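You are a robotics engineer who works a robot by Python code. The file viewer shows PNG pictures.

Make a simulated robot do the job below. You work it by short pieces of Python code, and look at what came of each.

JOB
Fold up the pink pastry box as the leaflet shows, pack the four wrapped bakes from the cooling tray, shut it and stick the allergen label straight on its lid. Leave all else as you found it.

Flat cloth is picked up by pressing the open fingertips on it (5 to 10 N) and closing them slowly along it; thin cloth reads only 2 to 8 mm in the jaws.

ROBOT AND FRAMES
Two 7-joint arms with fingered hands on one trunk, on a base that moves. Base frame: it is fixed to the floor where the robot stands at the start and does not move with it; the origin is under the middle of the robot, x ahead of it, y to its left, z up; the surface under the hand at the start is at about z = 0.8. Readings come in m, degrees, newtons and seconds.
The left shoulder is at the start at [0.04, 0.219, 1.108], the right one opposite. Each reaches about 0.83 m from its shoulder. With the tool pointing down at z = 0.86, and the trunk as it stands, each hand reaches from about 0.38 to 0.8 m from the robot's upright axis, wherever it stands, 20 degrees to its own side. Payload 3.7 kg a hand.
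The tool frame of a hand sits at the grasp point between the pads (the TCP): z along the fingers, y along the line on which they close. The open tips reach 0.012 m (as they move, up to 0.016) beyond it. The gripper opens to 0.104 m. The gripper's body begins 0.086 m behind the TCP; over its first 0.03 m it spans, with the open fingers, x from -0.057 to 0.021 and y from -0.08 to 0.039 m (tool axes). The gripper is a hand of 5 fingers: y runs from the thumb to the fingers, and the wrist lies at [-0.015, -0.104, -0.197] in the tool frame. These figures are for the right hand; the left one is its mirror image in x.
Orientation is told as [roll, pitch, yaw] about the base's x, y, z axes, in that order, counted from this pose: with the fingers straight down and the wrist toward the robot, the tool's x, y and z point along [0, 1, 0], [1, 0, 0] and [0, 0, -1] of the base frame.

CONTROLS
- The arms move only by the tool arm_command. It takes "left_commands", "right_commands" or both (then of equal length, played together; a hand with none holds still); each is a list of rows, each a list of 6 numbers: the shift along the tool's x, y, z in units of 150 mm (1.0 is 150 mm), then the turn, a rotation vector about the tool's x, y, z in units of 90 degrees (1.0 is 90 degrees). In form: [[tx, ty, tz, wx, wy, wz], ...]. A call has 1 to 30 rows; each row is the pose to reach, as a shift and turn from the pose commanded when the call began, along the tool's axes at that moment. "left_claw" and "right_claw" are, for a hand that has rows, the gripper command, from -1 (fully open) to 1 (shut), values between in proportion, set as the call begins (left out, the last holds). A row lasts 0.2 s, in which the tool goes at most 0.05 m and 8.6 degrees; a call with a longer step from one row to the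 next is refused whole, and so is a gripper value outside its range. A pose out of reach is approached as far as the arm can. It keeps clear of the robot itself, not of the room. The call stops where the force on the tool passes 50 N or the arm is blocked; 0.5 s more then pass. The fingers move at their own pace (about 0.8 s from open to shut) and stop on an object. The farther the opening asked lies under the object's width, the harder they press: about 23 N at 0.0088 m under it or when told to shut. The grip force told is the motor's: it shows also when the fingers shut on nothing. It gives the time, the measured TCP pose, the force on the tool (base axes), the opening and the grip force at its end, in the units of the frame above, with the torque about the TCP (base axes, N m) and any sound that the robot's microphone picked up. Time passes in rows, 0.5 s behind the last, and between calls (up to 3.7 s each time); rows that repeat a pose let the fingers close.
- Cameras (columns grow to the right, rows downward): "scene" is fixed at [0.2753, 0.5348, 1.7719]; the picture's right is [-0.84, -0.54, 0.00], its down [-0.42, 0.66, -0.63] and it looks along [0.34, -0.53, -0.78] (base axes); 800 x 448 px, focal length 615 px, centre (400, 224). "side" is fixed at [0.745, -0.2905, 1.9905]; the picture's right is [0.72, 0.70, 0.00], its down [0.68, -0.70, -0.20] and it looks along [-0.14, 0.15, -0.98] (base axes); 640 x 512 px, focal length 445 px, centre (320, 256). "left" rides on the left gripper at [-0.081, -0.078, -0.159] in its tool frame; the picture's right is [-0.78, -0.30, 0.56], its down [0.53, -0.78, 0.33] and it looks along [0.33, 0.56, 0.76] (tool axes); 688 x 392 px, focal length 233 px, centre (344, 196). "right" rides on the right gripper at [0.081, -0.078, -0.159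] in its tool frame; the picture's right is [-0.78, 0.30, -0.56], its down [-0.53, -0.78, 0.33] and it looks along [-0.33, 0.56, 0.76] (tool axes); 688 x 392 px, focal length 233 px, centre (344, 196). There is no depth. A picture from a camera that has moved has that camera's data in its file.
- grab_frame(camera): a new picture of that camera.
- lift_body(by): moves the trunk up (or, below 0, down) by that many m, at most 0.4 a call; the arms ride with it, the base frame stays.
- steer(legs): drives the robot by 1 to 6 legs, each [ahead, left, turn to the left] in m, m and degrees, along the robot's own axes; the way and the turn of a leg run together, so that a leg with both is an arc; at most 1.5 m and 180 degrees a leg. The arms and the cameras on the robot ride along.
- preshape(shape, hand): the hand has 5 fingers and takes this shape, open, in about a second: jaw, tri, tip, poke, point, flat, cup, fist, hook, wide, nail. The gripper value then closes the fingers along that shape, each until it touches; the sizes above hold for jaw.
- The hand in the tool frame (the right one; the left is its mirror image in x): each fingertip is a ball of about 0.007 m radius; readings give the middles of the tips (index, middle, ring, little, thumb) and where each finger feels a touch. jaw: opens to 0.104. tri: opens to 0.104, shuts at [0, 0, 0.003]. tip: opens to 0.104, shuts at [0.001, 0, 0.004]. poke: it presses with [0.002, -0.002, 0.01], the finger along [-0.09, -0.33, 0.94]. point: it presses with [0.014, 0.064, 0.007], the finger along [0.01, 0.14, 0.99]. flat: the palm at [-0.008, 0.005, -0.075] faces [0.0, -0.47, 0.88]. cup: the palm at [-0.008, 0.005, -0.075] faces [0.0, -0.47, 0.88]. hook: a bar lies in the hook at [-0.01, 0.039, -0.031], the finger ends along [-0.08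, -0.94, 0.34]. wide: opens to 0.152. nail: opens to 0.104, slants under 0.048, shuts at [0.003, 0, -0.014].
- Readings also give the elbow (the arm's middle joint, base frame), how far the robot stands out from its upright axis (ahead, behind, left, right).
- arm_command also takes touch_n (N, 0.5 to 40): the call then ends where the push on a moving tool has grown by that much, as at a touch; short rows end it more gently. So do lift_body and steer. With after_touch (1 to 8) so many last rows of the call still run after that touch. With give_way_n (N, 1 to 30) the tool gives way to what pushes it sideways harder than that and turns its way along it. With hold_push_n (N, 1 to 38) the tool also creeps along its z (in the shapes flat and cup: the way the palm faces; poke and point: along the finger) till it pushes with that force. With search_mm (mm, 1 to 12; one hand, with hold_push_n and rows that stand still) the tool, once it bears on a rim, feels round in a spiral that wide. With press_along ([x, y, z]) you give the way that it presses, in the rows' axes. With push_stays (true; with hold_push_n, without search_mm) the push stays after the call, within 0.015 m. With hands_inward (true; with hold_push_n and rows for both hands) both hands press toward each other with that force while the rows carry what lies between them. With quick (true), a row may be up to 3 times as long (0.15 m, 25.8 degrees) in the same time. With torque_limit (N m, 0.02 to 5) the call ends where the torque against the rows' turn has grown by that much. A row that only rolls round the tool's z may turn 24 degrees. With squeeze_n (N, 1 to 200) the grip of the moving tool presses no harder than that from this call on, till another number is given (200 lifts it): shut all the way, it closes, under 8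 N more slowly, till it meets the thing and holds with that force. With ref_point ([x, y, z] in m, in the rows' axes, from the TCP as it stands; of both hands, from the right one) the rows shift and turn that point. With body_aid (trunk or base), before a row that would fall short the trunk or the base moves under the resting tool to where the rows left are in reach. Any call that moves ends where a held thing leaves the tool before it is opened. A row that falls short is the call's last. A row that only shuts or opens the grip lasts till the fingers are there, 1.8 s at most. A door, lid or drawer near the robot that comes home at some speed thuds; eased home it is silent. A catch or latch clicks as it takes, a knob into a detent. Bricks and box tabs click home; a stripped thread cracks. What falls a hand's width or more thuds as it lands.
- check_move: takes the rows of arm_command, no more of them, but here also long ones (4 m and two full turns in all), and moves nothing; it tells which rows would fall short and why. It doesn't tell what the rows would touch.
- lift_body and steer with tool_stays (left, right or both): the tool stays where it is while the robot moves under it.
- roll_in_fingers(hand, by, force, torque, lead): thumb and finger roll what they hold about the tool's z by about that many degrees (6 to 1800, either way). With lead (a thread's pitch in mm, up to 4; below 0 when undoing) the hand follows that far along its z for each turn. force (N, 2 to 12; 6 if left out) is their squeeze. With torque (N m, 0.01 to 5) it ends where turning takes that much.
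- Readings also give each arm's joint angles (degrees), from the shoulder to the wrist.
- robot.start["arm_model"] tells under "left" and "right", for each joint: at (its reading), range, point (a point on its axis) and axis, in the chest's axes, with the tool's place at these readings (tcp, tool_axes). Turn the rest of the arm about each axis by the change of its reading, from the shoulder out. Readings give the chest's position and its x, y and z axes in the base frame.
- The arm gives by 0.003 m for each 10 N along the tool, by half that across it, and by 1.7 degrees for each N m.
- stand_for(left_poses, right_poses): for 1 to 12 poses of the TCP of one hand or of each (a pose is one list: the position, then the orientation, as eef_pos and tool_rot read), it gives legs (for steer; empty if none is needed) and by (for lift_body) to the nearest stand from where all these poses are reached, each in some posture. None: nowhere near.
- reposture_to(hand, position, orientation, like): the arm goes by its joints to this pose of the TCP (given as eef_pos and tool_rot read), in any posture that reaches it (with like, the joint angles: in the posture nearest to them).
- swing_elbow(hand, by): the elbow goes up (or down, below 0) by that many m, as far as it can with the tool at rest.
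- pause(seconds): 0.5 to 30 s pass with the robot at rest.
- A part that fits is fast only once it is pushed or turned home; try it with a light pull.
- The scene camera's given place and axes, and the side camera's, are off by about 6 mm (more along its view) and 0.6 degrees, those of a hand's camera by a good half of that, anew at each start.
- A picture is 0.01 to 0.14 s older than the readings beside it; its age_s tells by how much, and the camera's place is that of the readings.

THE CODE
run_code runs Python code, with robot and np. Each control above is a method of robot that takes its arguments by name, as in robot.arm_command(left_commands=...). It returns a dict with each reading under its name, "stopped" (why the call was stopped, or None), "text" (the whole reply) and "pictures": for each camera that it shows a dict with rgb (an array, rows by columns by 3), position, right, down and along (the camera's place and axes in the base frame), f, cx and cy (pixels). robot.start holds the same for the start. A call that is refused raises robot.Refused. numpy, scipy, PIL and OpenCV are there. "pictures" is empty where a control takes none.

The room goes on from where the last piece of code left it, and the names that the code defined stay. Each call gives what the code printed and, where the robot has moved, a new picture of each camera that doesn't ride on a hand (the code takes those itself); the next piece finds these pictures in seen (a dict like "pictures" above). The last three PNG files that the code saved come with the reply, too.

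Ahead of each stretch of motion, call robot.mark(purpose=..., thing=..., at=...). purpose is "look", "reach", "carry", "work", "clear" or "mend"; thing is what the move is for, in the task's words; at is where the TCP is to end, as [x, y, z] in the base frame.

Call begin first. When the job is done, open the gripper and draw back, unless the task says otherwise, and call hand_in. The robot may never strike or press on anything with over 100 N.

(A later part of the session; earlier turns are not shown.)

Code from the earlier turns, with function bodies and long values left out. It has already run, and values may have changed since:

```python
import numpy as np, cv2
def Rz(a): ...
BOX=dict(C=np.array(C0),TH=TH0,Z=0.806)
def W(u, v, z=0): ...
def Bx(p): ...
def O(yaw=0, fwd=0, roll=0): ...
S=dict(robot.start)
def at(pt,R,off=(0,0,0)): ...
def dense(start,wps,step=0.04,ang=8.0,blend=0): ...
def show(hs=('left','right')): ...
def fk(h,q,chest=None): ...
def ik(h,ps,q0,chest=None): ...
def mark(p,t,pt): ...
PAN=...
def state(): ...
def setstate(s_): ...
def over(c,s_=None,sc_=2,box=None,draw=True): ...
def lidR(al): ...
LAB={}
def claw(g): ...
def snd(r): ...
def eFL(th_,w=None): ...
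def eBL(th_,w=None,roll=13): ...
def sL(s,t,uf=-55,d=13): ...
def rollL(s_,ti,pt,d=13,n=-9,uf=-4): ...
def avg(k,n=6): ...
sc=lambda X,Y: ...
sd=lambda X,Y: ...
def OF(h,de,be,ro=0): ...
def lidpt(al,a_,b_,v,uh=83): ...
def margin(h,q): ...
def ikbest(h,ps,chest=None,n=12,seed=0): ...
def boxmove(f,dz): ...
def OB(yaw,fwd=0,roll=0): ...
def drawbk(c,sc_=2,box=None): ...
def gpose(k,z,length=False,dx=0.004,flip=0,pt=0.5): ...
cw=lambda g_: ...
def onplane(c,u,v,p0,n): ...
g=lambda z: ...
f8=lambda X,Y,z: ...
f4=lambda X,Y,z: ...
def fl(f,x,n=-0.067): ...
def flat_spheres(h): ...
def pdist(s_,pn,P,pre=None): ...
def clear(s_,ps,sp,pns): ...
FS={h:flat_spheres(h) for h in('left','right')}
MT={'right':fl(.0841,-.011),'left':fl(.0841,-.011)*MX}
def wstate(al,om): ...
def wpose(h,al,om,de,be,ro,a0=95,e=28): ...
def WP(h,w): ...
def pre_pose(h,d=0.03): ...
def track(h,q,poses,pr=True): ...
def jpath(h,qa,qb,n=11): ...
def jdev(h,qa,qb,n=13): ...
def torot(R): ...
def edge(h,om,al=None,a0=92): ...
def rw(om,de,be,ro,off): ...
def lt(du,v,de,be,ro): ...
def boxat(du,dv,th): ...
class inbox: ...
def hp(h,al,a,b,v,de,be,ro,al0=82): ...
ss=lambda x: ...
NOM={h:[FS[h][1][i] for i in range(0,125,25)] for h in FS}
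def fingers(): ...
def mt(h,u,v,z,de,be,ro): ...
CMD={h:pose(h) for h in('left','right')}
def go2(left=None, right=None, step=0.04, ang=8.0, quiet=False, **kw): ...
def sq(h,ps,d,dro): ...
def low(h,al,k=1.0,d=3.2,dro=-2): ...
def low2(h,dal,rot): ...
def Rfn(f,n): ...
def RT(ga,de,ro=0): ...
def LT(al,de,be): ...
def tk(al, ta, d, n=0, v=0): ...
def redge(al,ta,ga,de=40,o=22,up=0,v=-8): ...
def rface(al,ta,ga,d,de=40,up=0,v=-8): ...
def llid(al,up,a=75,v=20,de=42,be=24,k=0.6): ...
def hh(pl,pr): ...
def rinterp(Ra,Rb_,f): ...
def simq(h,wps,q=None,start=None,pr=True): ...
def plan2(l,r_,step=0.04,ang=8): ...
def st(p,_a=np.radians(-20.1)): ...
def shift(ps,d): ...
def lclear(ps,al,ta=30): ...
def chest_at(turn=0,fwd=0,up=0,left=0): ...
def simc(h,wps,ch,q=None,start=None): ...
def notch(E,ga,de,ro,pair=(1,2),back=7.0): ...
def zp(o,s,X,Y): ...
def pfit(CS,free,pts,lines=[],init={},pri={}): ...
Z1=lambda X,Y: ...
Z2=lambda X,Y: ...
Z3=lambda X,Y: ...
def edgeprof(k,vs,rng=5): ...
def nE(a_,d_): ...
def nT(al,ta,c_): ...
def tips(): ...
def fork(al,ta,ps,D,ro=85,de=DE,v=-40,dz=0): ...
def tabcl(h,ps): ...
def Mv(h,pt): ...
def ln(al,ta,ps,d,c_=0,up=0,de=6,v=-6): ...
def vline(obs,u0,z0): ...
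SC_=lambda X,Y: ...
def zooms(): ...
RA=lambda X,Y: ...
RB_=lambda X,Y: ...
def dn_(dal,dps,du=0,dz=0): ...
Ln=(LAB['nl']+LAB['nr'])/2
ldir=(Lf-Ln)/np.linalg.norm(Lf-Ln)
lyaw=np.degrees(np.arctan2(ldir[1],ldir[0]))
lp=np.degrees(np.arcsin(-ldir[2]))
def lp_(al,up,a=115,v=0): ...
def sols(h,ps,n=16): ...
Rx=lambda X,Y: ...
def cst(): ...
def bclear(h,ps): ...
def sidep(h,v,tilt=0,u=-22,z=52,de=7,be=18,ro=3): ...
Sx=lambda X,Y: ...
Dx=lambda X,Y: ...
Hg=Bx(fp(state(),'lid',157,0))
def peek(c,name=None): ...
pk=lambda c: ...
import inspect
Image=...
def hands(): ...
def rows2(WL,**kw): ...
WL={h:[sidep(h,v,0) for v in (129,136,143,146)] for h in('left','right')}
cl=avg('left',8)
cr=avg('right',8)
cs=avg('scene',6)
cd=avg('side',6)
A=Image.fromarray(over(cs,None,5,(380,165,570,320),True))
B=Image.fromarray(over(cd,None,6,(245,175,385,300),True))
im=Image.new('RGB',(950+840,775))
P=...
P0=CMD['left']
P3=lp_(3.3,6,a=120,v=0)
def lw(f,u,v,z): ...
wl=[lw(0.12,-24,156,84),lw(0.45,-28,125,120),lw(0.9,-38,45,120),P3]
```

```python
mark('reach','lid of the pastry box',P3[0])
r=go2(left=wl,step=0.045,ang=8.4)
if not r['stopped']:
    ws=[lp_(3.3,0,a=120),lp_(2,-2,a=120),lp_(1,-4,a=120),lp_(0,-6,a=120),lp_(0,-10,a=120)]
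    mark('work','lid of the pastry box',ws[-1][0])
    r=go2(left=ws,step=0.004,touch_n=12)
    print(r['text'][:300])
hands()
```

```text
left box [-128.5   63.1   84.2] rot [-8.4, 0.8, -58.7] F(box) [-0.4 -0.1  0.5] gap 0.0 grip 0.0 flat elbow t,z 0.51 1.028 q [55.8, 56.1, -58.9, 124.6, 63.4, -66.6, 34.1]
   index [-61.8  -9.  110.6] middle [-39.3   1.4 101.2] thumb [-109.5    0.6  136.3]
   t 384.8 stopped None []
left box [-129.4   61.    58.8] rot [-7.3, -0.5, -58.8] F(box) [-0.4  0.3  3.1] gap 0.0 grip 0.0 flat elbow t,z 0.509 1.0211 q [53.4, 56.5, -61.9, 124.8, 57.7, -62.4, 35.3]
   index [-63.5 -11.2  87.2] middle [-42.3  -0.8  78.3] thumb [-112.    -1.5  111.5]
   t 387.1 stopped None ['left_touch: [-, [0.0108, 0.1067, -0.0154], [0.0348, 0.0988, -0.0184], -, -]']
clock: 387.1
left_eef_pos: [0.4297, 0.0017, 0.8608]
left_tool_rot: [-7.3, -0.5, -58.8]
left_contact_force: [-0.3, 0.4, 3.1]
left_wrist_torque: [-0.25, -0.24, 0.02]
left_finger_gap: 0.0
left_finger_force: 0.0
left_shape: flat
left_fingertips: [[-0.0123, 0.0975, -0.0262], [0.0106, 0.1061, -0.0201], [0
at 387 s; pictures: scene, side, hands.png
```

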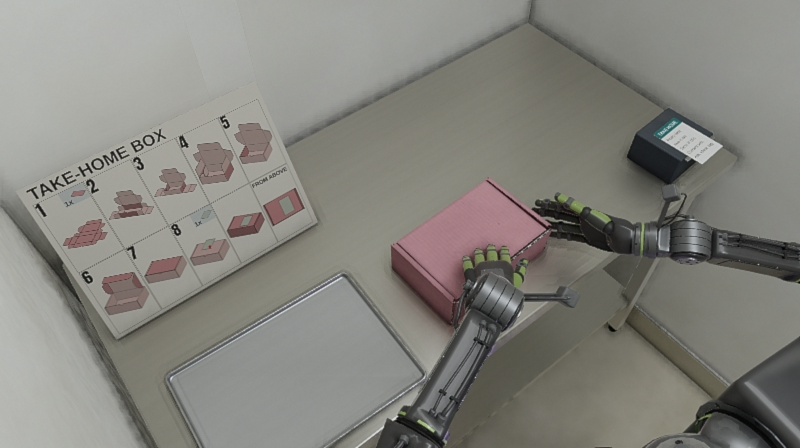

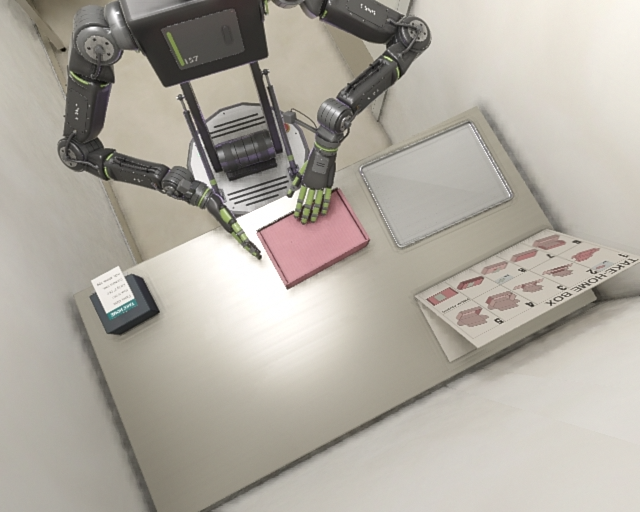

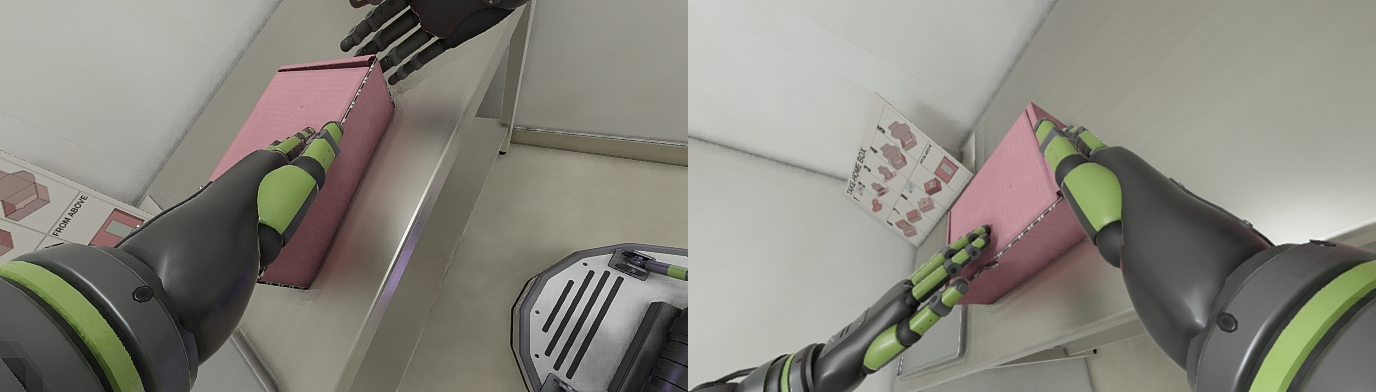

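```python
cl=avg('left',8); cr=avg('right',8); cs=avg('scene',6); cd=avg('side',6)
A=Image.fromarray(over(cl,None,4,(200,40,440,300),False)); B=Image.fromarray(over(cr,None,4,(190,70,430,330),False))
im=Image.new('RGB',(1920,1040)); im.paste(A,(0,0)); im.paste(B,(960,0)); im.save('/tmp/z.png')
A=Image.fromarray(over(cs,None,5,(380,165,570,330),False)); B=Image.fromarray(over(cd,None,6,(245,175,385,300),False))
im=Image.new('RGB',(950+840,825)); im.paste(A,(0,0)); im.paste(B,(950,0)); im.save('/tmp/z2.png')
print(r['text'][-400:])
```

```text
3, -47.0, 116.8, 20.5, -27.6, 123.5]
right_elbow: [-0.0564, -0.3579, 0.892]
left joints allow a turn about the tool's z of: [200.0, -130.0]
trunk travel left (down, up): [-0.363, 0.108]
robot x, y, heading: [-0.0071, 0.0694, -26.9]
stands out: [0.575, 0.367, 0.546, 0.48]
chest position: [-0.0049, 0.0695, 1.127]
chest axes: [[0.8927, -0.4506, -0.0007], [0.4506, 0.8927, -0.0004], [0.0008, 0.0, 1.0]]
at 387 s; pictures: z.png, z2.png
```

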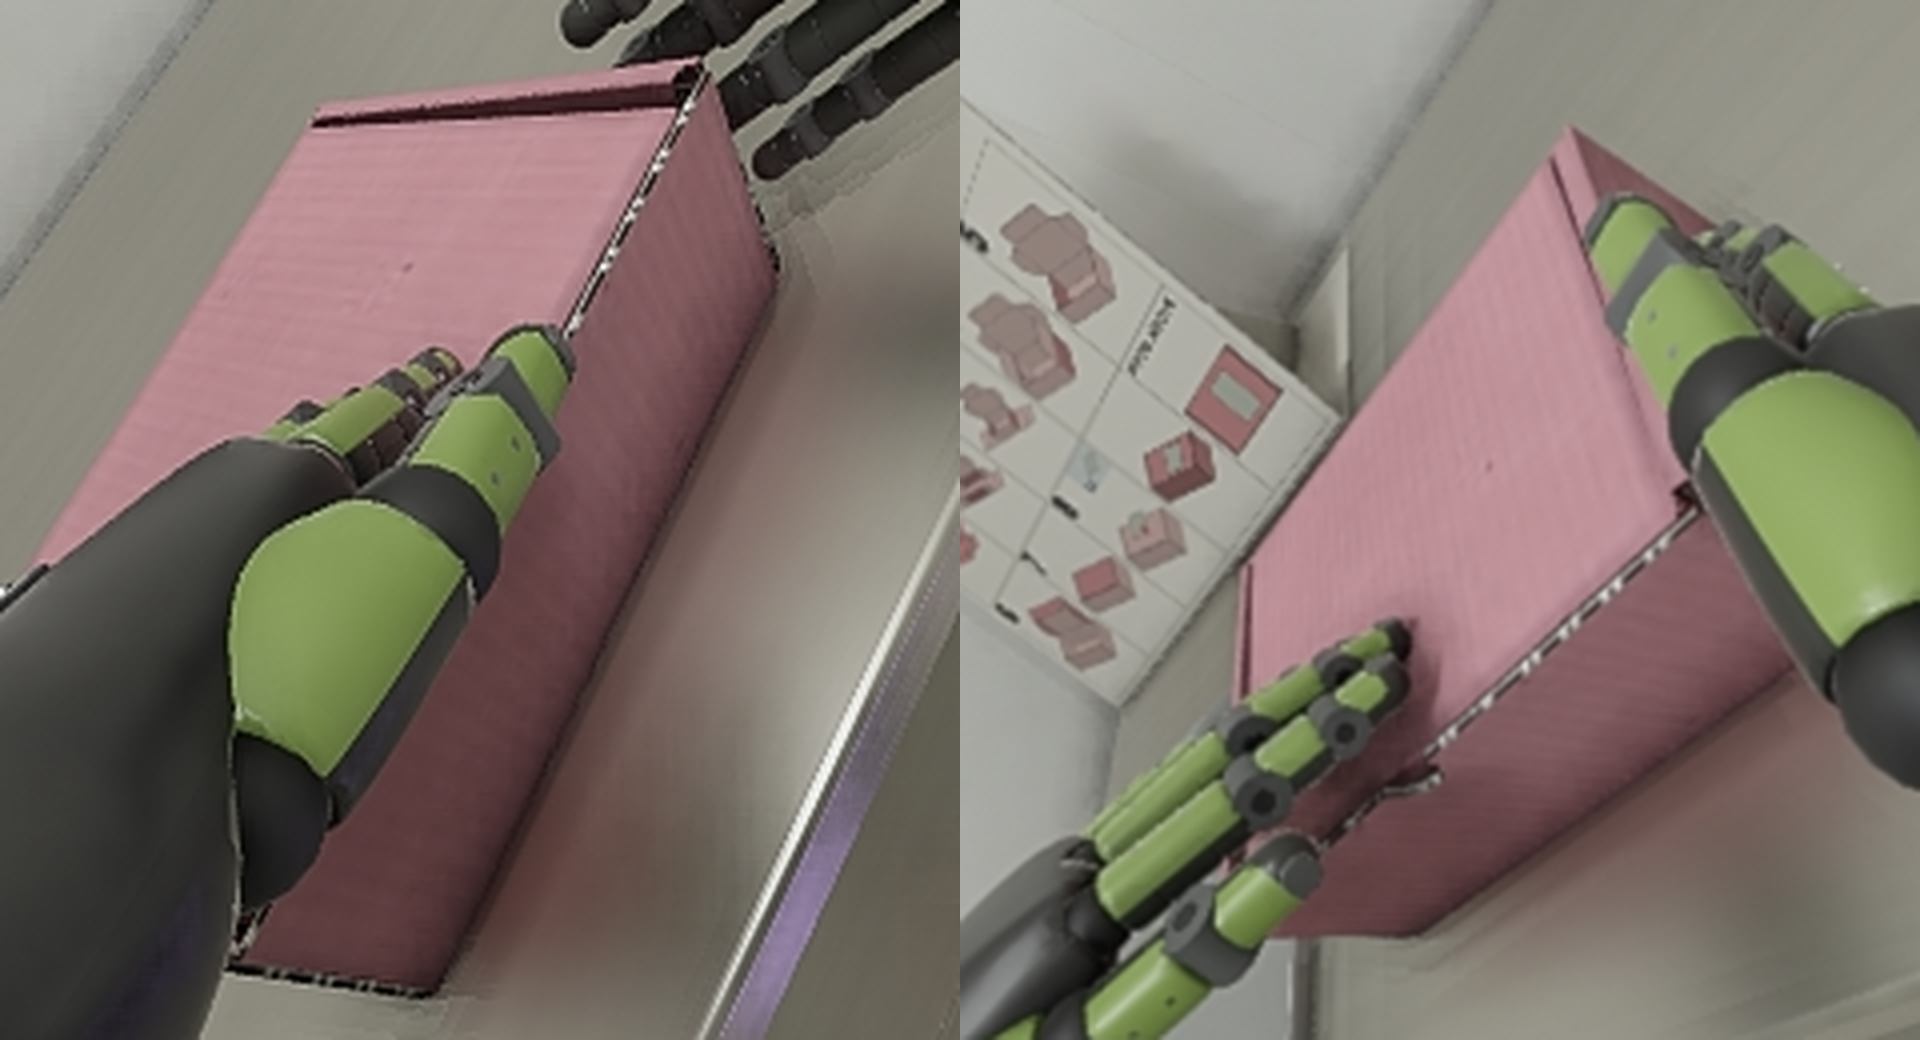

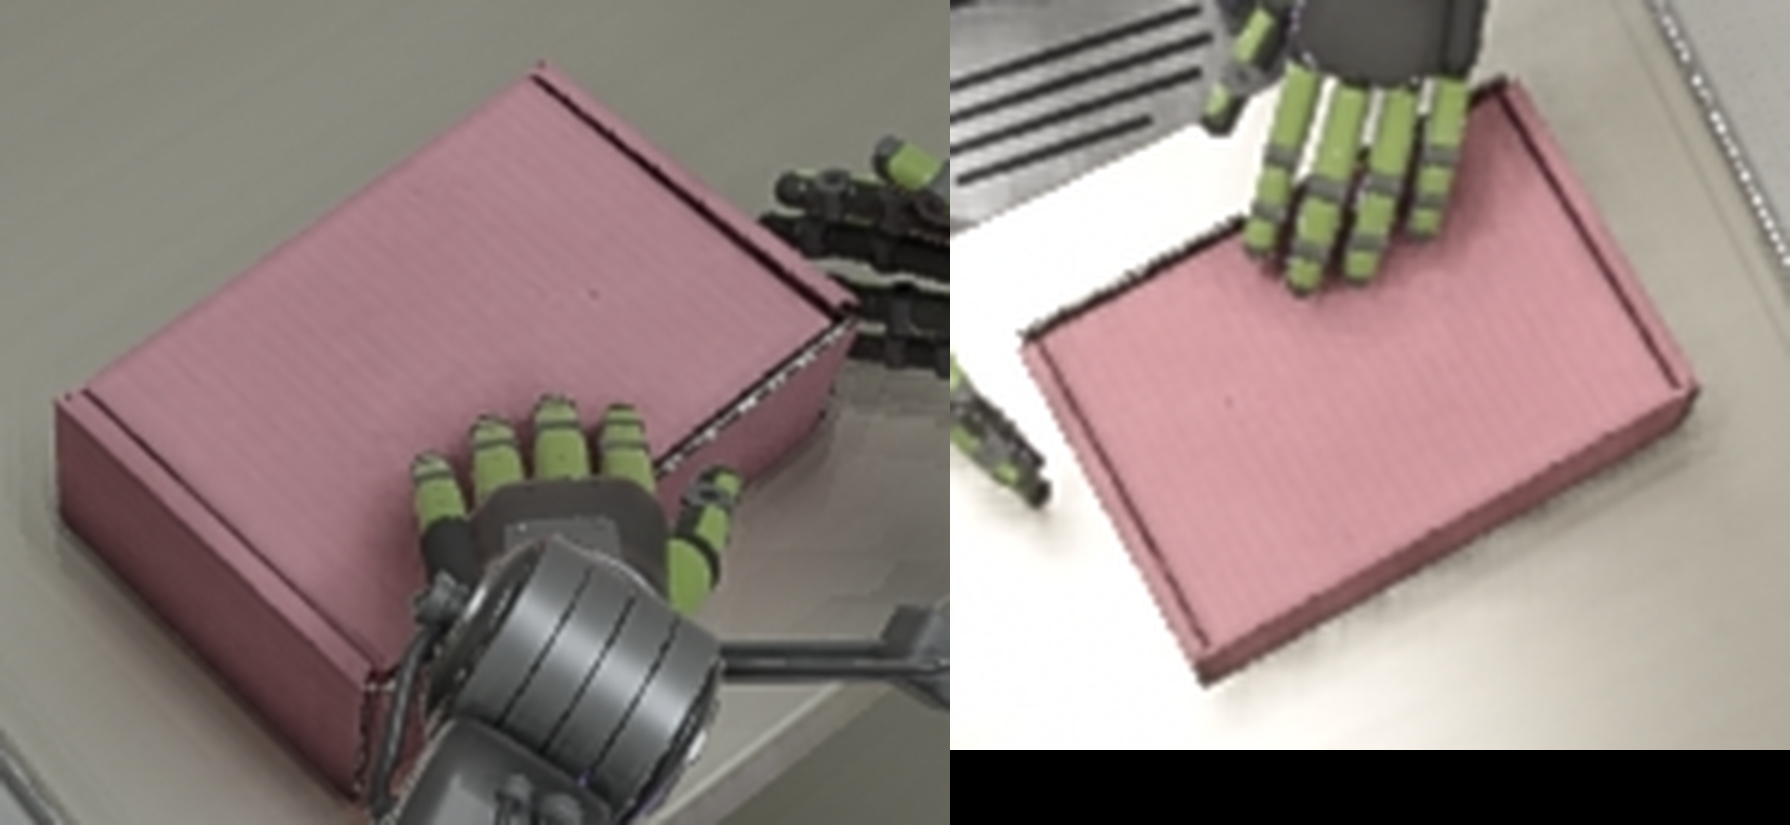

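```python
for k,v in PAN.items(): print(k,v[0],v[1],np.round(v[2],1).tolist())
s_={**state(),'lid':91.0,'tuck':90}
A=Image.fromarray(over(cl,s_,4,(200,40,440,300),True)); B=Image.fromarray(over(cr,s_,4,(190,70,430,330),True))
im=Image.new('RGB',(1920,1040)); im.paste(A,(0,0)); im.paste(B,(960,0)); im.save('/tmp/z.png')
```

```text
base None None [[-79.0, -123.5], [-79.0, 123.5], [79.0, 123.5], [79.0, -123.5]]
F base ((-79, 0), (0, 1)) [[-79, -120], [-79, 120], [-157, 120], [-157, 11], [-150, 8], [-147, 0], [-150, -8], [-157, -11], [-157, -120]]
B base ((79, 0), (0, -1)) [[79, -120], [79, 120], [157, 120], [157, -120]]
lid B ((157, 0), (0, -1)) [[157.0, -112.5], [157.0, 112.5], [312.0, 112.5], [312.0, -112.5]]
tuck lid ((311, 0), (0, -1)) [[311, 107], [370, 107], [381, 102], [385, 92], [385, -92], [381, -102], [370, -107], [311, -107]]
eFL F ((0, 120), (1, 0)) [[-82, 120], [-82, 191], [-86, 195], [-139, 195], [-152, 170], [-155, 120]]
eBL B ((0, 120), (1, 0)) [[82, 120], [82, 191], [86, 195], [139, 195], [152, 170], [155, 120]]
wL lid ((0, 112), (1, 0)) [[160, 112], [163, 128], [171, 143], [185, 157], [203, 169], [225, 181], [281, 181], [305, 112]]
sL base ((0, 123.5), (1, 0)) [[-80.0, 123.5], [80.0, 123.5], [80.0, 201.0], [-80.0, 201.0]]
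tL sL ((0, 201), (1, 0)) [[-77, 201], [77, 201], [77, 208], [-77, 208]]
iL tL ((0, 208), (1, 0)) [[-76.5, 208.0], [76.5, 208.0], [73.5, 284.0], [-73.5, 284.0]]
eFR F ((0, -120), (-1, 0)) [[-82, -120], [-82, -191], [-86, -195], [-139, -195], [-152, -170], [-155, -120]]
eBR B ((0, -120), (-1, 0)) [[82, -120], [82, -191], [86, -195], [139, -195], [152, -170], [155, -120]]
wR lid ((0, -112), (-1, 0)) [[160, -112], [163, -128], [171, -143], [185, -157], [203, -169], [225, -181], [281, -181], [305, -112]]
sR base ((0, -123.5), (-1, 0)) [[-80.0, -123.5], [80.0, -123.5], [80.0, -201.0], [-80.0, -201.0]]
tR sR ((0, -201), (-1, 0)) [[-77, -201], [77, -201], [77, -208], [-77, -208]]
iR tR ((0, -208), (-1, 0)) [[-76.5, -208.0], [76.5, -208.0], [73.5, -284.0], [-73.5, -284.0]]
at 387 s; pictures: z.png
```

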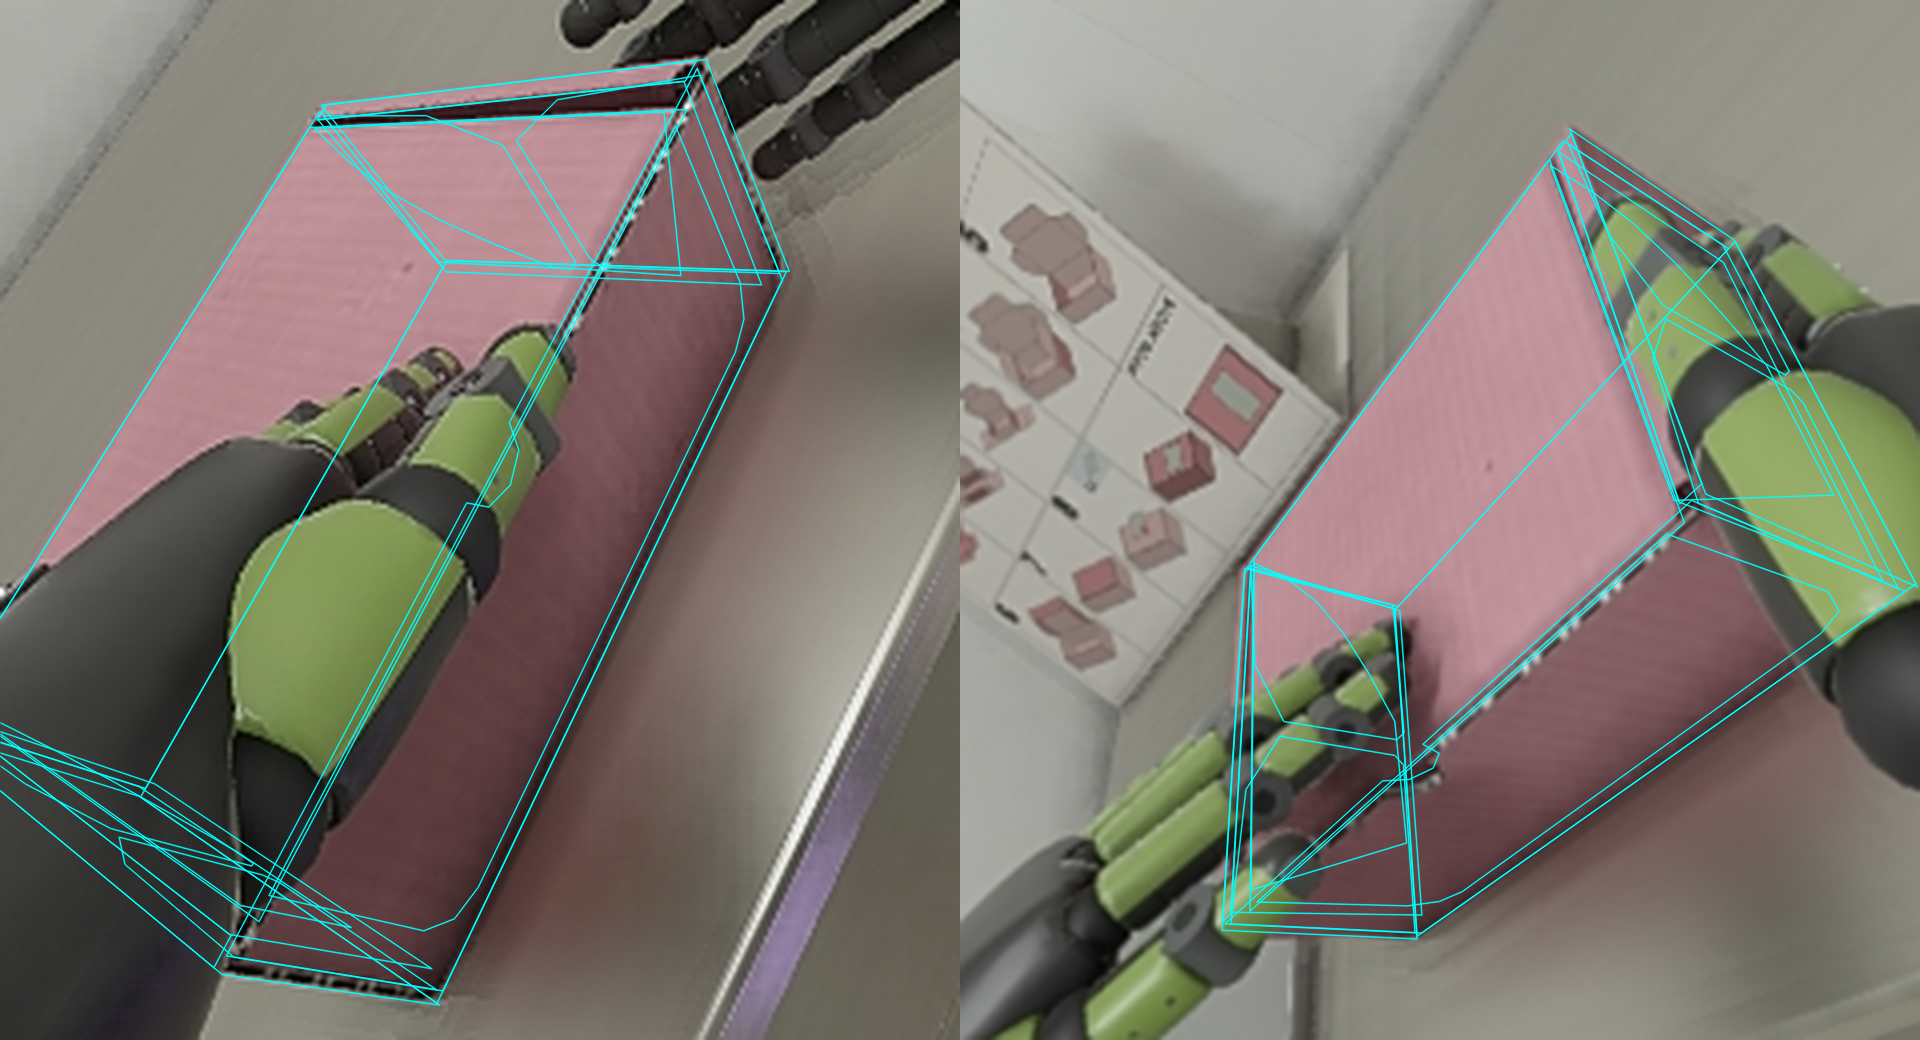

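```python
setstate({**state(),'lid':91.0,'tuck':90}); Rb=Rz(BOX['TH'])
cs=avg('scene',30)
src=np.float32([[69,409],[517,198],[635,448],[235,679]])/2
# rectify using the outer dashed frame (approx. corners)
src=np.float32([[69,409],[517,198],[627,443],[237,667]])/2
Hh=cv2.getPerspectiveTransform(src,np.float32([[40,40],[1840,40],[1840,1000],[40,1000]]))
im=cv2.warpPerspective(cs['rgb'],Hh,(1880,1040),flags=cv2.INTER_LANCZOS4)
Image.fromarray(im).save('/tmp/z.png')
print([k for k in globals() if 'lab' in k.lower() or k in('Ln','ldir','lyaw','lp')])
print(LAB,Ln,ldir,lyaw,lp)
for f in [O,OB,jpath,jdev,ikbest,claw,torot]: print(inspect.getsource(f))
```

```text
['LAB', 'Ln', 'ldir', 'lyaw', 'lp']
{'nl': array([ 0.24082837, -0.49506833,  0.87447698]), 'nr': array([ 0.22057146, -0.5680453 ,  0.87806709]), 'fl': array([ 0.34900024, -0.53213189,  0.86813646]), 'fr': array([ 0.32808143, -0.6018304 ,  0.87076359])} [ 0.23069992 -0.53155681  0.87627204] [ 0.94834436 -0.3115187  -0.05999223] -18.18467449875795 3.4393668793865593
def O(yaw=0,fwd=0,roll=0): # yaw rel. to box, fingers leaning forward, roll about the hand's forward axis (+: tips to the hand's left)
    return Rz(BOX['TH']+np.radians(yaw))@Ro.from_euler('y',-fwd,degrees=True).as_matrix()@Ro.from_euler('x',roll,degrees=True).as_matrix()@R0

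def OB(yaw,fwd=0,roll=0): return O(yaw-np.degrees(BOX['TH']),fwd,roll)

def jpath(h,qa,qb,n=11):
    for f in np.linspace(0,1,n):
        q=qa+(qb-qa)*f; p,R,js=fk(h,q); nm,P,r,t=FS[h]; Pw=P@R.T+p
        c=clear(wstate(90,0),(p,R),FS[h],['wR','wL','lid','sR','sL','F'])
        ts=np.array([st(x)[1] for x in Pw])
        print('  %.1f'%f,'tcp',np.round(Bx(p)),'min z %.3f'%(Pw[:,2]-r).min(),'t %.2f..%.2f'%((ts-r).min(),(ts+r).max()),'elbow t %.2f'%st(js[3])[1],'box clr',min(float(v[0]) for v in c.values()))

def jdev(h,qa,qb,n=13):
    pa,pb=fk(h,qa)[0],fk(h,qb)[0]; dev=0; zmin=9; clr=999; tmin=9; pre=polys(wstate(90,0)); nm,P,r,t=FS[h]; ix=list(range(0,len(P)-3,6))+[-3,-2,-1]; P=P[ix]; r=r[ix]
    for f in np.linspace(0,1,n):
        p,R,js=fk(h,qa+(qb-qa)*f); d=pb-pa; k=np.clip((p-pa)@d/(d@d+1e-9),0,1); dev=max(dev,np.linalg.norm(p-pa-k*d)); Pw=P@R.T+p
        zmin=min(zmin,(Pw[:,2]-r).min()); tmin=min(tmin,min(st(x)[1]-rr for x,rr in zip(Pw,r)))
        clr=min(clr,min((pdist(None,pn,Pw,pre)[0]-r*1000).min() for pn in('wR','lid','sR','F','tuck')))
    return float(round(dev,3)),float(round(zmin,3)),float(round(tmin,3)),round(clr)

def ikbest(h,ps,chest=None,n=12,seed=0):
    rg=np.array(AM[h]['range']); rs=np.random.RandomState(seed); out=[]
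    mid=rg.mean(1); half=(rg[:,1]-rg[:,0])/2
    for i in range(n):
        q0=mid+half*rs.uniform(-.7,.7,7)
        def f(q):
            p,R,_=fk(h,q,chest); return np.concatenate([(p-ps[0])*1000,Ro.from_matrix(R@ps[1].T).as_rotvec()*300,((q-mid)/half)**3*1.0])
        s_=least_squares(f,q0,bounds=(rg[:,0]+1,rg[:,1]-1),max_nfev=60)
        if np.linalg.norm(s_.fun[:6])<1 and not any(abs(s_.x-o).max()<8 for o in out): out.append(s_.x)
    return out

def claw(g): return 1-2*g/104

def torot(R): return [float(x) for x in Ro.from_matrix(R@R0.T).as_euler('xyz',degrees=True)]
at 387 s; pictures: z.png
```

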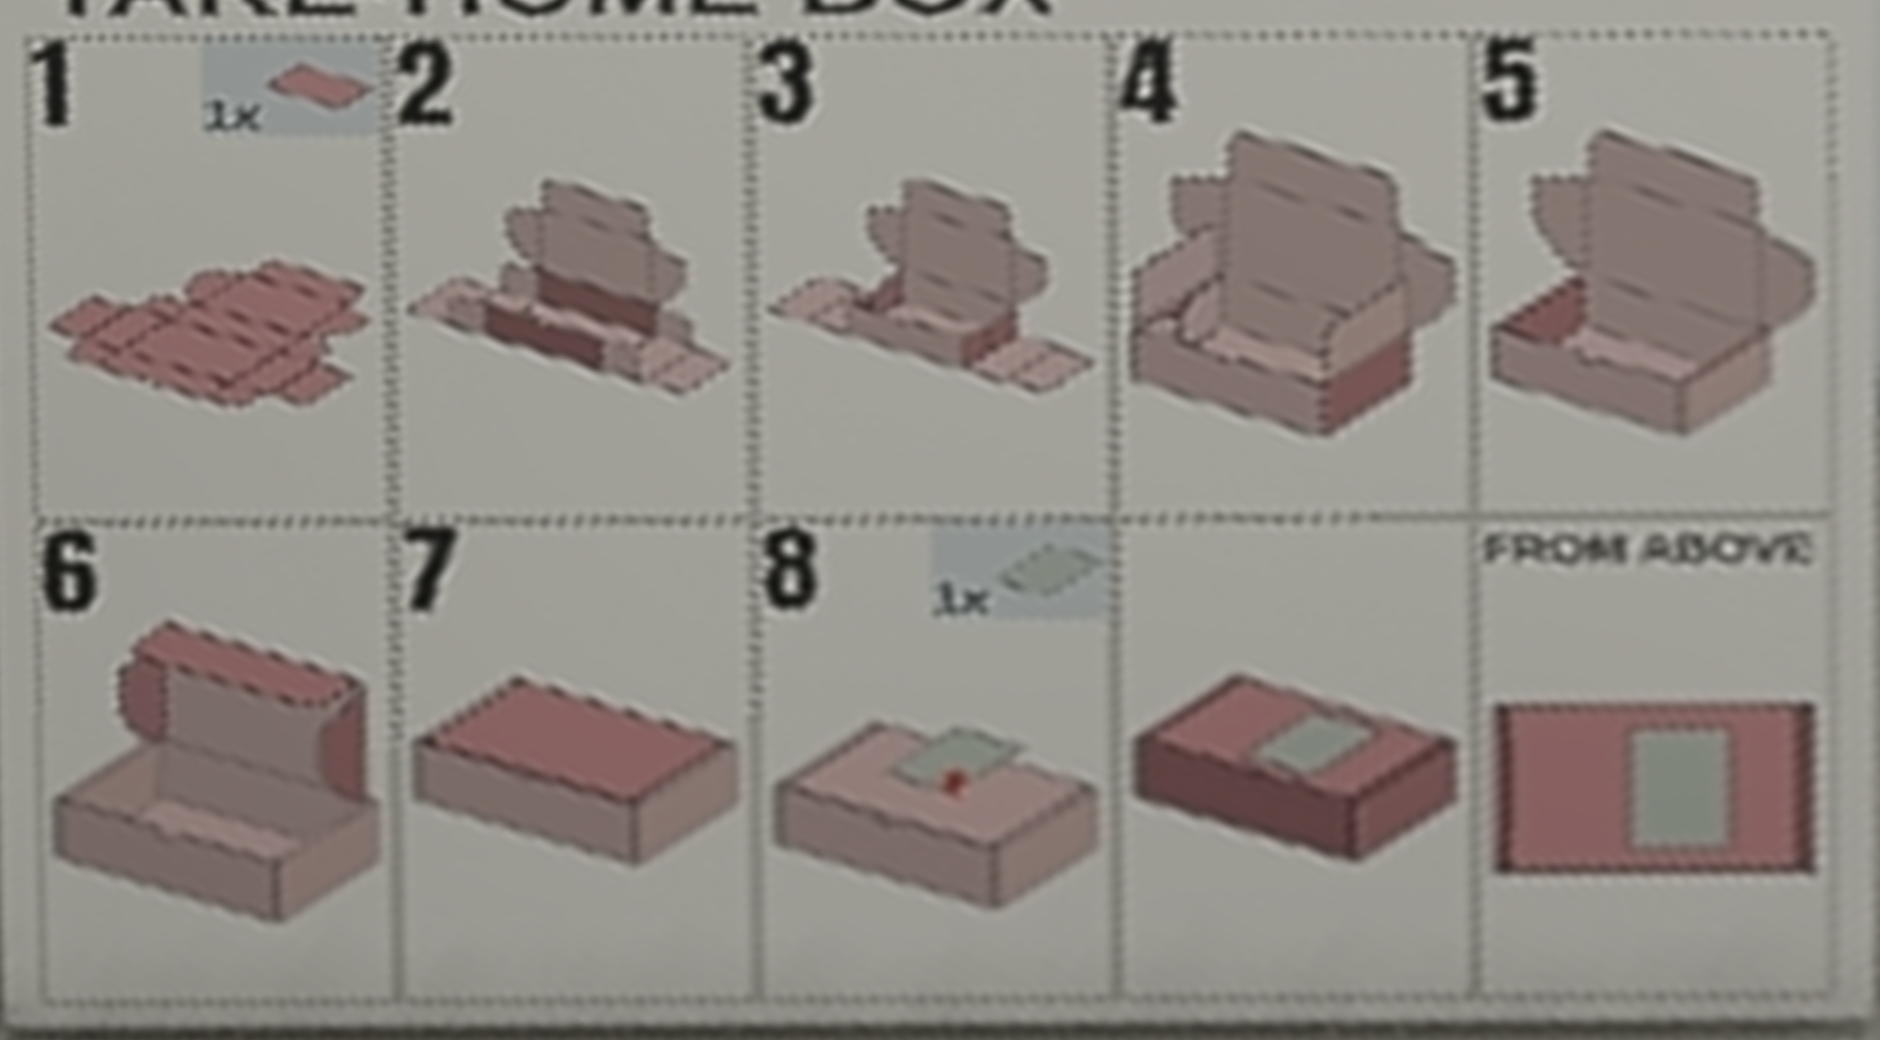

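```python
Rg=OB(lyaw,90-lp); Pg=(Ln+0.008*ldir,Rg); Ppre=(Ln-0.050*ldir,Rg)
print(np.round(Rg,3), torot(Rg))
qa=np.array(S['right_joint angles'])
def near(h,ps,like):
    q,e=ik(h,ps,np.array(like,float)); return q,e
qpre,e=near('right',Ppre,[-15,45,-5,95,25,45,20]); print(np.round(qpre),e); qg,e=near('right',Pg,qpre); print(np.round(qg),e)
sols('right',Ppre)
print('palm up'); Ru=Rg@Rz(np.pi); sols('right',(Pg[0],Ru)); print('place palm up'); sols('right',(W(-45,-18,112),O(0,72)@Rz(np.pi))); print('place palm down'); sols('right',(W(-45,-18,112),O(0,72)))
Dc=(LAB['fl']+LAB['fr']+LAB['nl']+LAB['nr'])/4
def jp2(h,qa,qb,n=11,hand=None):
    nm,P,r,t=hand or FS[h]
    for f in np.linspace(0,1,n):
        q=qa+(qb-qa)*f; p,R,js=fk(h,q); Pw=P@R.T+p; s_=np.array([st(x) for x in Pw])
        ov=s_[:,0]+r>0.385; zt=(Pw[ov,2]-r[ov]).min()-0.801 if ov.any() else 9
        print('%.1f'%f,'tcp s,t,z',np.round([*st(p),p[2]],3),'over table %.3f'%zt,'smax %.3f'%(s_[:,0]+r).max(),'t %.2f..%.2f'%((s_[:,1]-r).min(),(s_[:,1]+r).max()),'elbow',np.round([*st(js[3]),js[3][2]],2),'box',bclear(h,(p,R))[0])
jp2('right',qa,qpre)
print({k:np.round(st(v),3) for k,v in LAB.items()})
```

```text
[[ 0.312  0.057  0.948]
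 [ 0.95  -0.019 -0.312]
 [ 0.     0.998 -0.06 ]] [1.5902773407317584e-15, -86.56063312061345, -18.184674498757946]
[-22.  42.   6.  86.  28.  57.  19.] 0.0018399419166617208
[-9. 41. -0. 78. 26. 54. 19.] 0.0029709671755707386
     [-22.  45.   3.  86.  33.  58.  16.] margin 43 elbow [-0.23 -0.31  0.91] t -0.37
     [ 30.  75. -90.  86.  82.  93.  -6.] margin 22 elbow [-0.16 -0.43  1.04] t -0.46
     [   5.    0.   59.   86.  122.  -72. -104.] margin 23 elbow [-0.04 -0.18  0.81] t -0.18
     [ -22.   46.    1.   86. -144.  -59. -166.] margin 5 elbow [-0.23 -0.32  0.92] t -0.38
     [-15.  22.  27.  86. -10.  53.  46.] margin 45 elbow [-0.18 -0.23  0.84] t -0.28
     [ 19.  -6.  76.  86. 105. -86. -98.] margin 17 elbow [ 0.03 -0.18  0.83] t -0.16
     [-18.  29.  19.  86.   4.  53.  35.] margin 47 elbow [-0.2  -0.25  0.86] t -0.31
palm up
     [  34.   91.  -62.  113. -140.   20.   48.] margin 24 elbow [-0.2  -0.43  1.12] t -0.47
     [-35. 115. -12. 113. 147.  17. 139.] margin 16 elbow [-0.12 -0.44  1.22] t -0.45
     [ 10.  12.  38. 113.  37. -89. 146.] margin 26 elbow [-0.04 -0.24  0.83] t -0.24
     [  -9.   93.  -20.  113.   36.  -18. -127.] margin 30 elbow [-0.19 -0.43  1.13] t -0.47
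     [ -19.   95.  -12.  113.   31.  -17. -120.] margin 30 elbow [-0.19 -0.44  1.14] t -0.47
     [100.  -3. 127. 113. -42. -83.  45.] margin 19 elbow [ 0.21 -0.28  1.17] t -0.19
     [ -10.   44.   20.  113. -127.   60.   -6.] margin 30 elbow [-0.19 -0.33  0.91] t -0.38
     [  96.   -6.  123.  113.  141.   87. -130.] margin 17 elbow [ 0.22 -0.27  1.15] t -0.18
place palm up
     [  86.    6.  -96.   99. -130.   81.   87.] margin 29 elbow [ 0.21 -0.3   1.1 ] t -0.21
     [  94.    5. -104.   99. -124.   74.   93.] margin 27 elbow [ 0.21 -0.29  1.15] t -0.20
     [ 89.   6. -99.  99.  52. -78. -91.] margin 28 elbow [ 0.21 -0.3   1.12] t -0.21
     [ 78.   7. -87.  99.  44. -87. -99.] margin 27 elbow [ 0.2  -0.3   1.06] t -0.21
     [  76.    6.  -85.   99. -138.   89.   80.] margin 26 elbow [ 0.2  -0.29  1.05] t -0.21
place palm down
     [ 11.  -1. -48.  97. -94. -37.  90.] margin 22 elbow [ 0.01 -0.16  0.82] t -0.15
     [ 33.  12. -75.  97. -74. -65.  94.] margin 34 elbow [ 0.07 -0.26  0.87] t -0.22
     [  6.  -6. -41.  97.  78.  30. -88.] margin 17 elbow [-0.01 -0.12  0.82] t -0.12
     [ 26.   9. -66.  97. -79. -57.  92.] margin 31 elbow [ 0.05 -0.24  0.85] t -0.20
     [ 14.   1. -51.  97.  89.  41. -90.] margin 24 elbow [ 0.01 -0.17  0.82] t -0.16
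     [ 22.   7. -62.  97.  98.  52. -89.] margin 30 elbow [ 0.04 -0.22  0.84] t -0.19
0.0 tcp s,t,z [0.437 0.005 0.897] over table 0.018 smax 0.531 t -0.20..-0.04 elbow [ 0.07 -0.35  0.9 ] box 10.0
0.1 tcp s,t,z [ 0.447 -0.022  0.896] over table 0.027 smax 0.545 t -0.23..-0.07 elbow [ 0.05 -0.35  0.89] box 40.9
0.2 tcp s,t,z [ 0.455 -0.055  0.893] over table 0.036 smax 0.553 t -0.25..-0.10 elbow [ 0.04 -0.36  0.89] box 78.6
0.3 tcp s,t,z [ 0.46  -0.093  0.889] over table 0.041 smax 0.554 t -0.28..-0.14 elbow [ 0.02 -0.36  0.88] box 120.1
0.4 tcp s,t,z [ 0.46  -0.134  0.883] over table 0.033 smax 0.546 t -0.31..-0.17 elbow [-0.   -0.36  0.88] box 153.7
0.5 tcp s,t,z [ 0.456 -0.179  0.878] over table 0.034 smax 0.530 t -0.34..-0.20 elbow [-0.02 -0.36  0.88] box 189.8
0.6 tcp s,t,z [ 0.446 -0.227  0.873] over table 0.032 smax 0.505 t -0.37..-0.22 elbow [-0.04 -0.36  0.88] box 227.5
0.7 tcp s,t,z [ 0.431 -0.276  0.87 ] over table 0.057 smax 0.473 t -0.40..-0.25 elbow [-0.06 -0.36  0.89] box 265.9
0.8 tcp s,t,z [ 0.41  -0.326  0.869] over table 0.080 smax 0.434 t -0.43..-0.27 elbow [-0.07 -0.36  0.89] box 303.7
0.9 tcp s,t,z [ 0.383 -0.375  0.872] over table 0.152 smax 0.391 t -0.47..-0.29 elbow [-0.09 -0.36  0.9 ] box 341.5
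1.0 tcp s,t,z [ 0.349 -0.422  0.879] over table 9.000 smax 0.344 t -0.50..-0.32 elbow [-0.11 -0.36  0.9 ] box 379.3
{'nl': array([ 0.396, -0.382]), 'nr': array([ 0.402, -0.458]), 'fl': array([ 0.511, -0.38 ]), 'fr': array([ 0.515, -0.452])}
at 387 s; pictures: none, as the robot has not moved
```

```python
def lq(u,v,z,de=60,be=25,al=10): return at(W(u,v,z),LT(al,de,be),MT['left'])
for de,be in [(43,20),(60,25),(75,25),(75,35),(90,30)]:
    P=lq(38,-18,84,de,be); print(de,be,[np.round(Bx(P[0]+P[1]@t)) for t in NOM['left']] if isinstance(NOM,dict) else NOM)
    print(simq('left',[lq(0,50,125,de,be),P],pr=True)[:2], bclear('left',P))
```

```text
43 20 [array([ 16., -27.,  92.]), array([ 38., -18.,  84.]), array([46.,  4., 86.]), array([46., 37., 95.]), array([-32., -19., 116.])]
   left [ 59.  62. -57. 118.  72. -63.  22.] elbow [0.38 0.43 1.05] t 0.53
   left [ 59.  47. -62. 106.  63. -62.  24.] elbow [0.41 0.35 1.02] t 0.47
(21, np.float64(0.0)) (-4.4, 'lid', 'middle')
60 25 [array([ 14., -21.,  93.]), array([ 38., -18.,  84.]), array([52.,  0., 86.]), array([62., 32., 95.]), array([-28.,   1., 120.])]
   left [ 61.  59. -55. 102.  92. -69. -10.] elbow [0.39 0.41 1.05] t 0.52
   left [ 62.  45. -60.  91.  84. -66.  -9.] elbow [0.42 0.34 1.02] t 0.46
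(24, np.float64(0.0)) (-4.4, 'lid', 'middle')
75 25 [array([ 15., -14.,  93.]), array([ 38., -18.,  84.]), array([56., -4., 85.]), array([74., 24., 93.]), array([-21.,  19., 119.])]
   left [ 62.  53. -53.  88. 102. -77. -34.] elbow [0.4  0.39 1.04] t 0.50
   left [ 64.  40. -57.  75.  96. -73. -36.] elbow [0.42 0.32 1.02] t 0.44
(25, np.float64(0.0)) (-4.4, 'lid', 'middle')
75 35 [array([ 15., -15.,  95.]), array([ 38., -18.,  84.]), array([57., -5., 86.]), array([76., 21., 98.]), array([-18.,  14., 127.])]
   left [ 70.  49. -57.  84.  97. -87. -30.] elbow [0.42 0.36 1.06] t 0.48
   left [ 70.  35. -61.  71.  92. -83. -32.] elbow [0.43 0.29 1.05] t 0.42
(25, np.float64(0.0)) (-4.4, 'lid', 'middle')
90 30 [array([17., -8., 93.]), array([ 38., -18.,  84.]), array([ 60., -10.,  85.]), array([84., 13., 94.]), array([ -8.,  32., 121.])]
   left [ 69.  44. -56.  69. 103. -91. -54.] elbow [0.43 0.33 1.05] t 0.46
   left [ 71.  29. -59.  52.  99. -87. -59.] elbow [0.44 0.25 1.05] t 0.39
(24, np.float64(0.0)) (-4.4, 'lid', 'middle')
at 387 s; pictures: none, as the robot has not moved
```

```python
wl=[shift(CMD['left'],[0,2,18]),lq(-15,50,125,52,23),lq(5,100,135,60,25)]
R1=fk('right',qa+(qpre-qa)*0.15); pr1=(R1[0]+[0,0,0.045],R1[1])
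wr=[shift(CMD['right'],[0,-12,10]),pr1]
print([bclear('left',p)[0] for p in dense(CMD['left'],wl,0.03,8)],[bclear('right',p)[0] for p in dense(CMD['right'],wr,0.03,8)])
print(simq('left',wl)[:2],simq('right',wr)[:2])
mark('clear','lid of the pastry box',wl[-1][0])
r=go2(left=wl,right=wr,step=0.035,ang=8)
qa=np.array(S['right_joint angles']); jp2('right',qa,qpre)
cl=avg('left',8); cr=avg('right',8)
A=Image.fromarray(over(cl,None,2,None,True)); A.save('/tmp/z.png')
Image.fromarray(over(cr,None,2,None,False)).save('/tmp/z2.png')
```

```text
[2.3, 12.9, 23.5, 34.1, 37.7, 41.4, 45.0] [26.0, 44.1, 65.1]
   left [ 56.  56. -61. 125.  61. -65.  35.] elbow [0.39 0.4  1.03] t 0.51
   left [ 59.  63. -56. 114.  84. -65.   7.] elbow [0.38 0.43 1.05] t 0.53
   left [ 60.  64. -52. 100.  98. -71. -18.] elbow [0.38 0.44 1.06] t 0.54
   right [ 23.  42. -47. 117.  23. -26. 124.] elbow [-0.06 -0.37  0.91] t -0.37
   right [ 22.  43. -42. 118.  16. -21. 120.] elbow [-0.07 -0.37  0.91] t -0.38
(19, np.float64(0.0)) (26, np.float64(0.0))
left box [-60.6 185.  122. ] rot [-8.8, 1.6, -75.9] F(box) [-1.4  0.   0.9] gap 0.0 grip 0.0 flat elbow t,z 0.544 1.0631 q [60.4, 65.2, -52.6, 100.3, 98.7, -70.6, -17.4]
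   index [-17.8  96.3 147. ] middle [  5.6 100.4 136.4] thumb [-60.2 119.3 173.5]
right box [ -92.2 -127.7  138. ] rot [83.9, 4.2, -40.8] F(box) [-0.6 -0.2  0.4] gap 0.096 grip 0.0 flat elbow t,z -0.377 0.9095 q [23.1, 43.1, -42.9, 118.4, 15.1, -22.0, 122.0]
   index [ -13.2 -188.4  145.7] middle [  -5.6 -190.6  122.5] thumb [ -54.6 -191.3  178.3]
   t 388.9 stopped None []
0.0 tcp s,t,z [ 0.453 -0.034  0.942] over table 0.078 smax 0.551 t -0.23..-0.08 elbow [ 0.07 -0.37  0.91] box 61.8
0.1 tcp s,t,z [ 0.458 -0.058  0.937] over table 0.083 smax 0.557 t -0.26..-0.11 elbow [ 0.05 -0.37  0.91] box 89.7
0.2 tcp s,t,z [ 0.462 -0.086  0.93 ] over table 0.081 smax 0.559 t -0.28..-0.13 elbow [ 0.03 -0.37  0.9 ] box 122.3
0.3 tcp s,t,z [ 0.464 -0.118  0.922] over table 0.071 smax 0.554 t -0.30..-0.16 elbow [ 0.02 -0.37  0.9 ] box 153.7
0.4 tcp s,t,z [ 0.462 -0.155  0.913] over table 0.061 smax 0.543 t -0.33..-0.19 elbow [-0.   -0.37  0.89] box 179.4
0.5 tcp s,t,z [ 0.457 -0.195  0.903] over table 0.051 smax 0.525 t -0.36..-0.21 elbow [-0.02 -0.37  0.89] box 207.8
0.6 tcp s,t,z [ 0.447 -0.237  0.895] over table 0.054 smax 0.501 t -0.38..-0.23 elbow [-0.04 -0.37  0.89] box 239.3
0.7 tcp s,t,z [ 0.431 -0.283  0.887] over table 0.076 smax 0.470 t -0.41..-0.25 elbow [-0.05 -0.37  0.89] box 272.7
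0.8 tcp s,t,z [ 0.41  -0.329  0.881] over table 0.094 smax 0.432 t -0.44..-0.27 elbow [-0.07 -0.36  0.89] box 306.7
0.9 tcp s,t,z [ 0.383 -0.376  0.878] over table 0.159 smax 0.390 t -0.47..-0.30 elbow [-0.09 -0.36  0.9 ] box 342.1
1.0 tcp s,t,z [ 0.35  -0.422  0.878] over table 9.000 smax 0.345 t -0.50..-0.32 elbow [-0.11 -0.36  0.9 ] box 378.8
at 389 s; pictures: scene, side, z.png, z2.png
```

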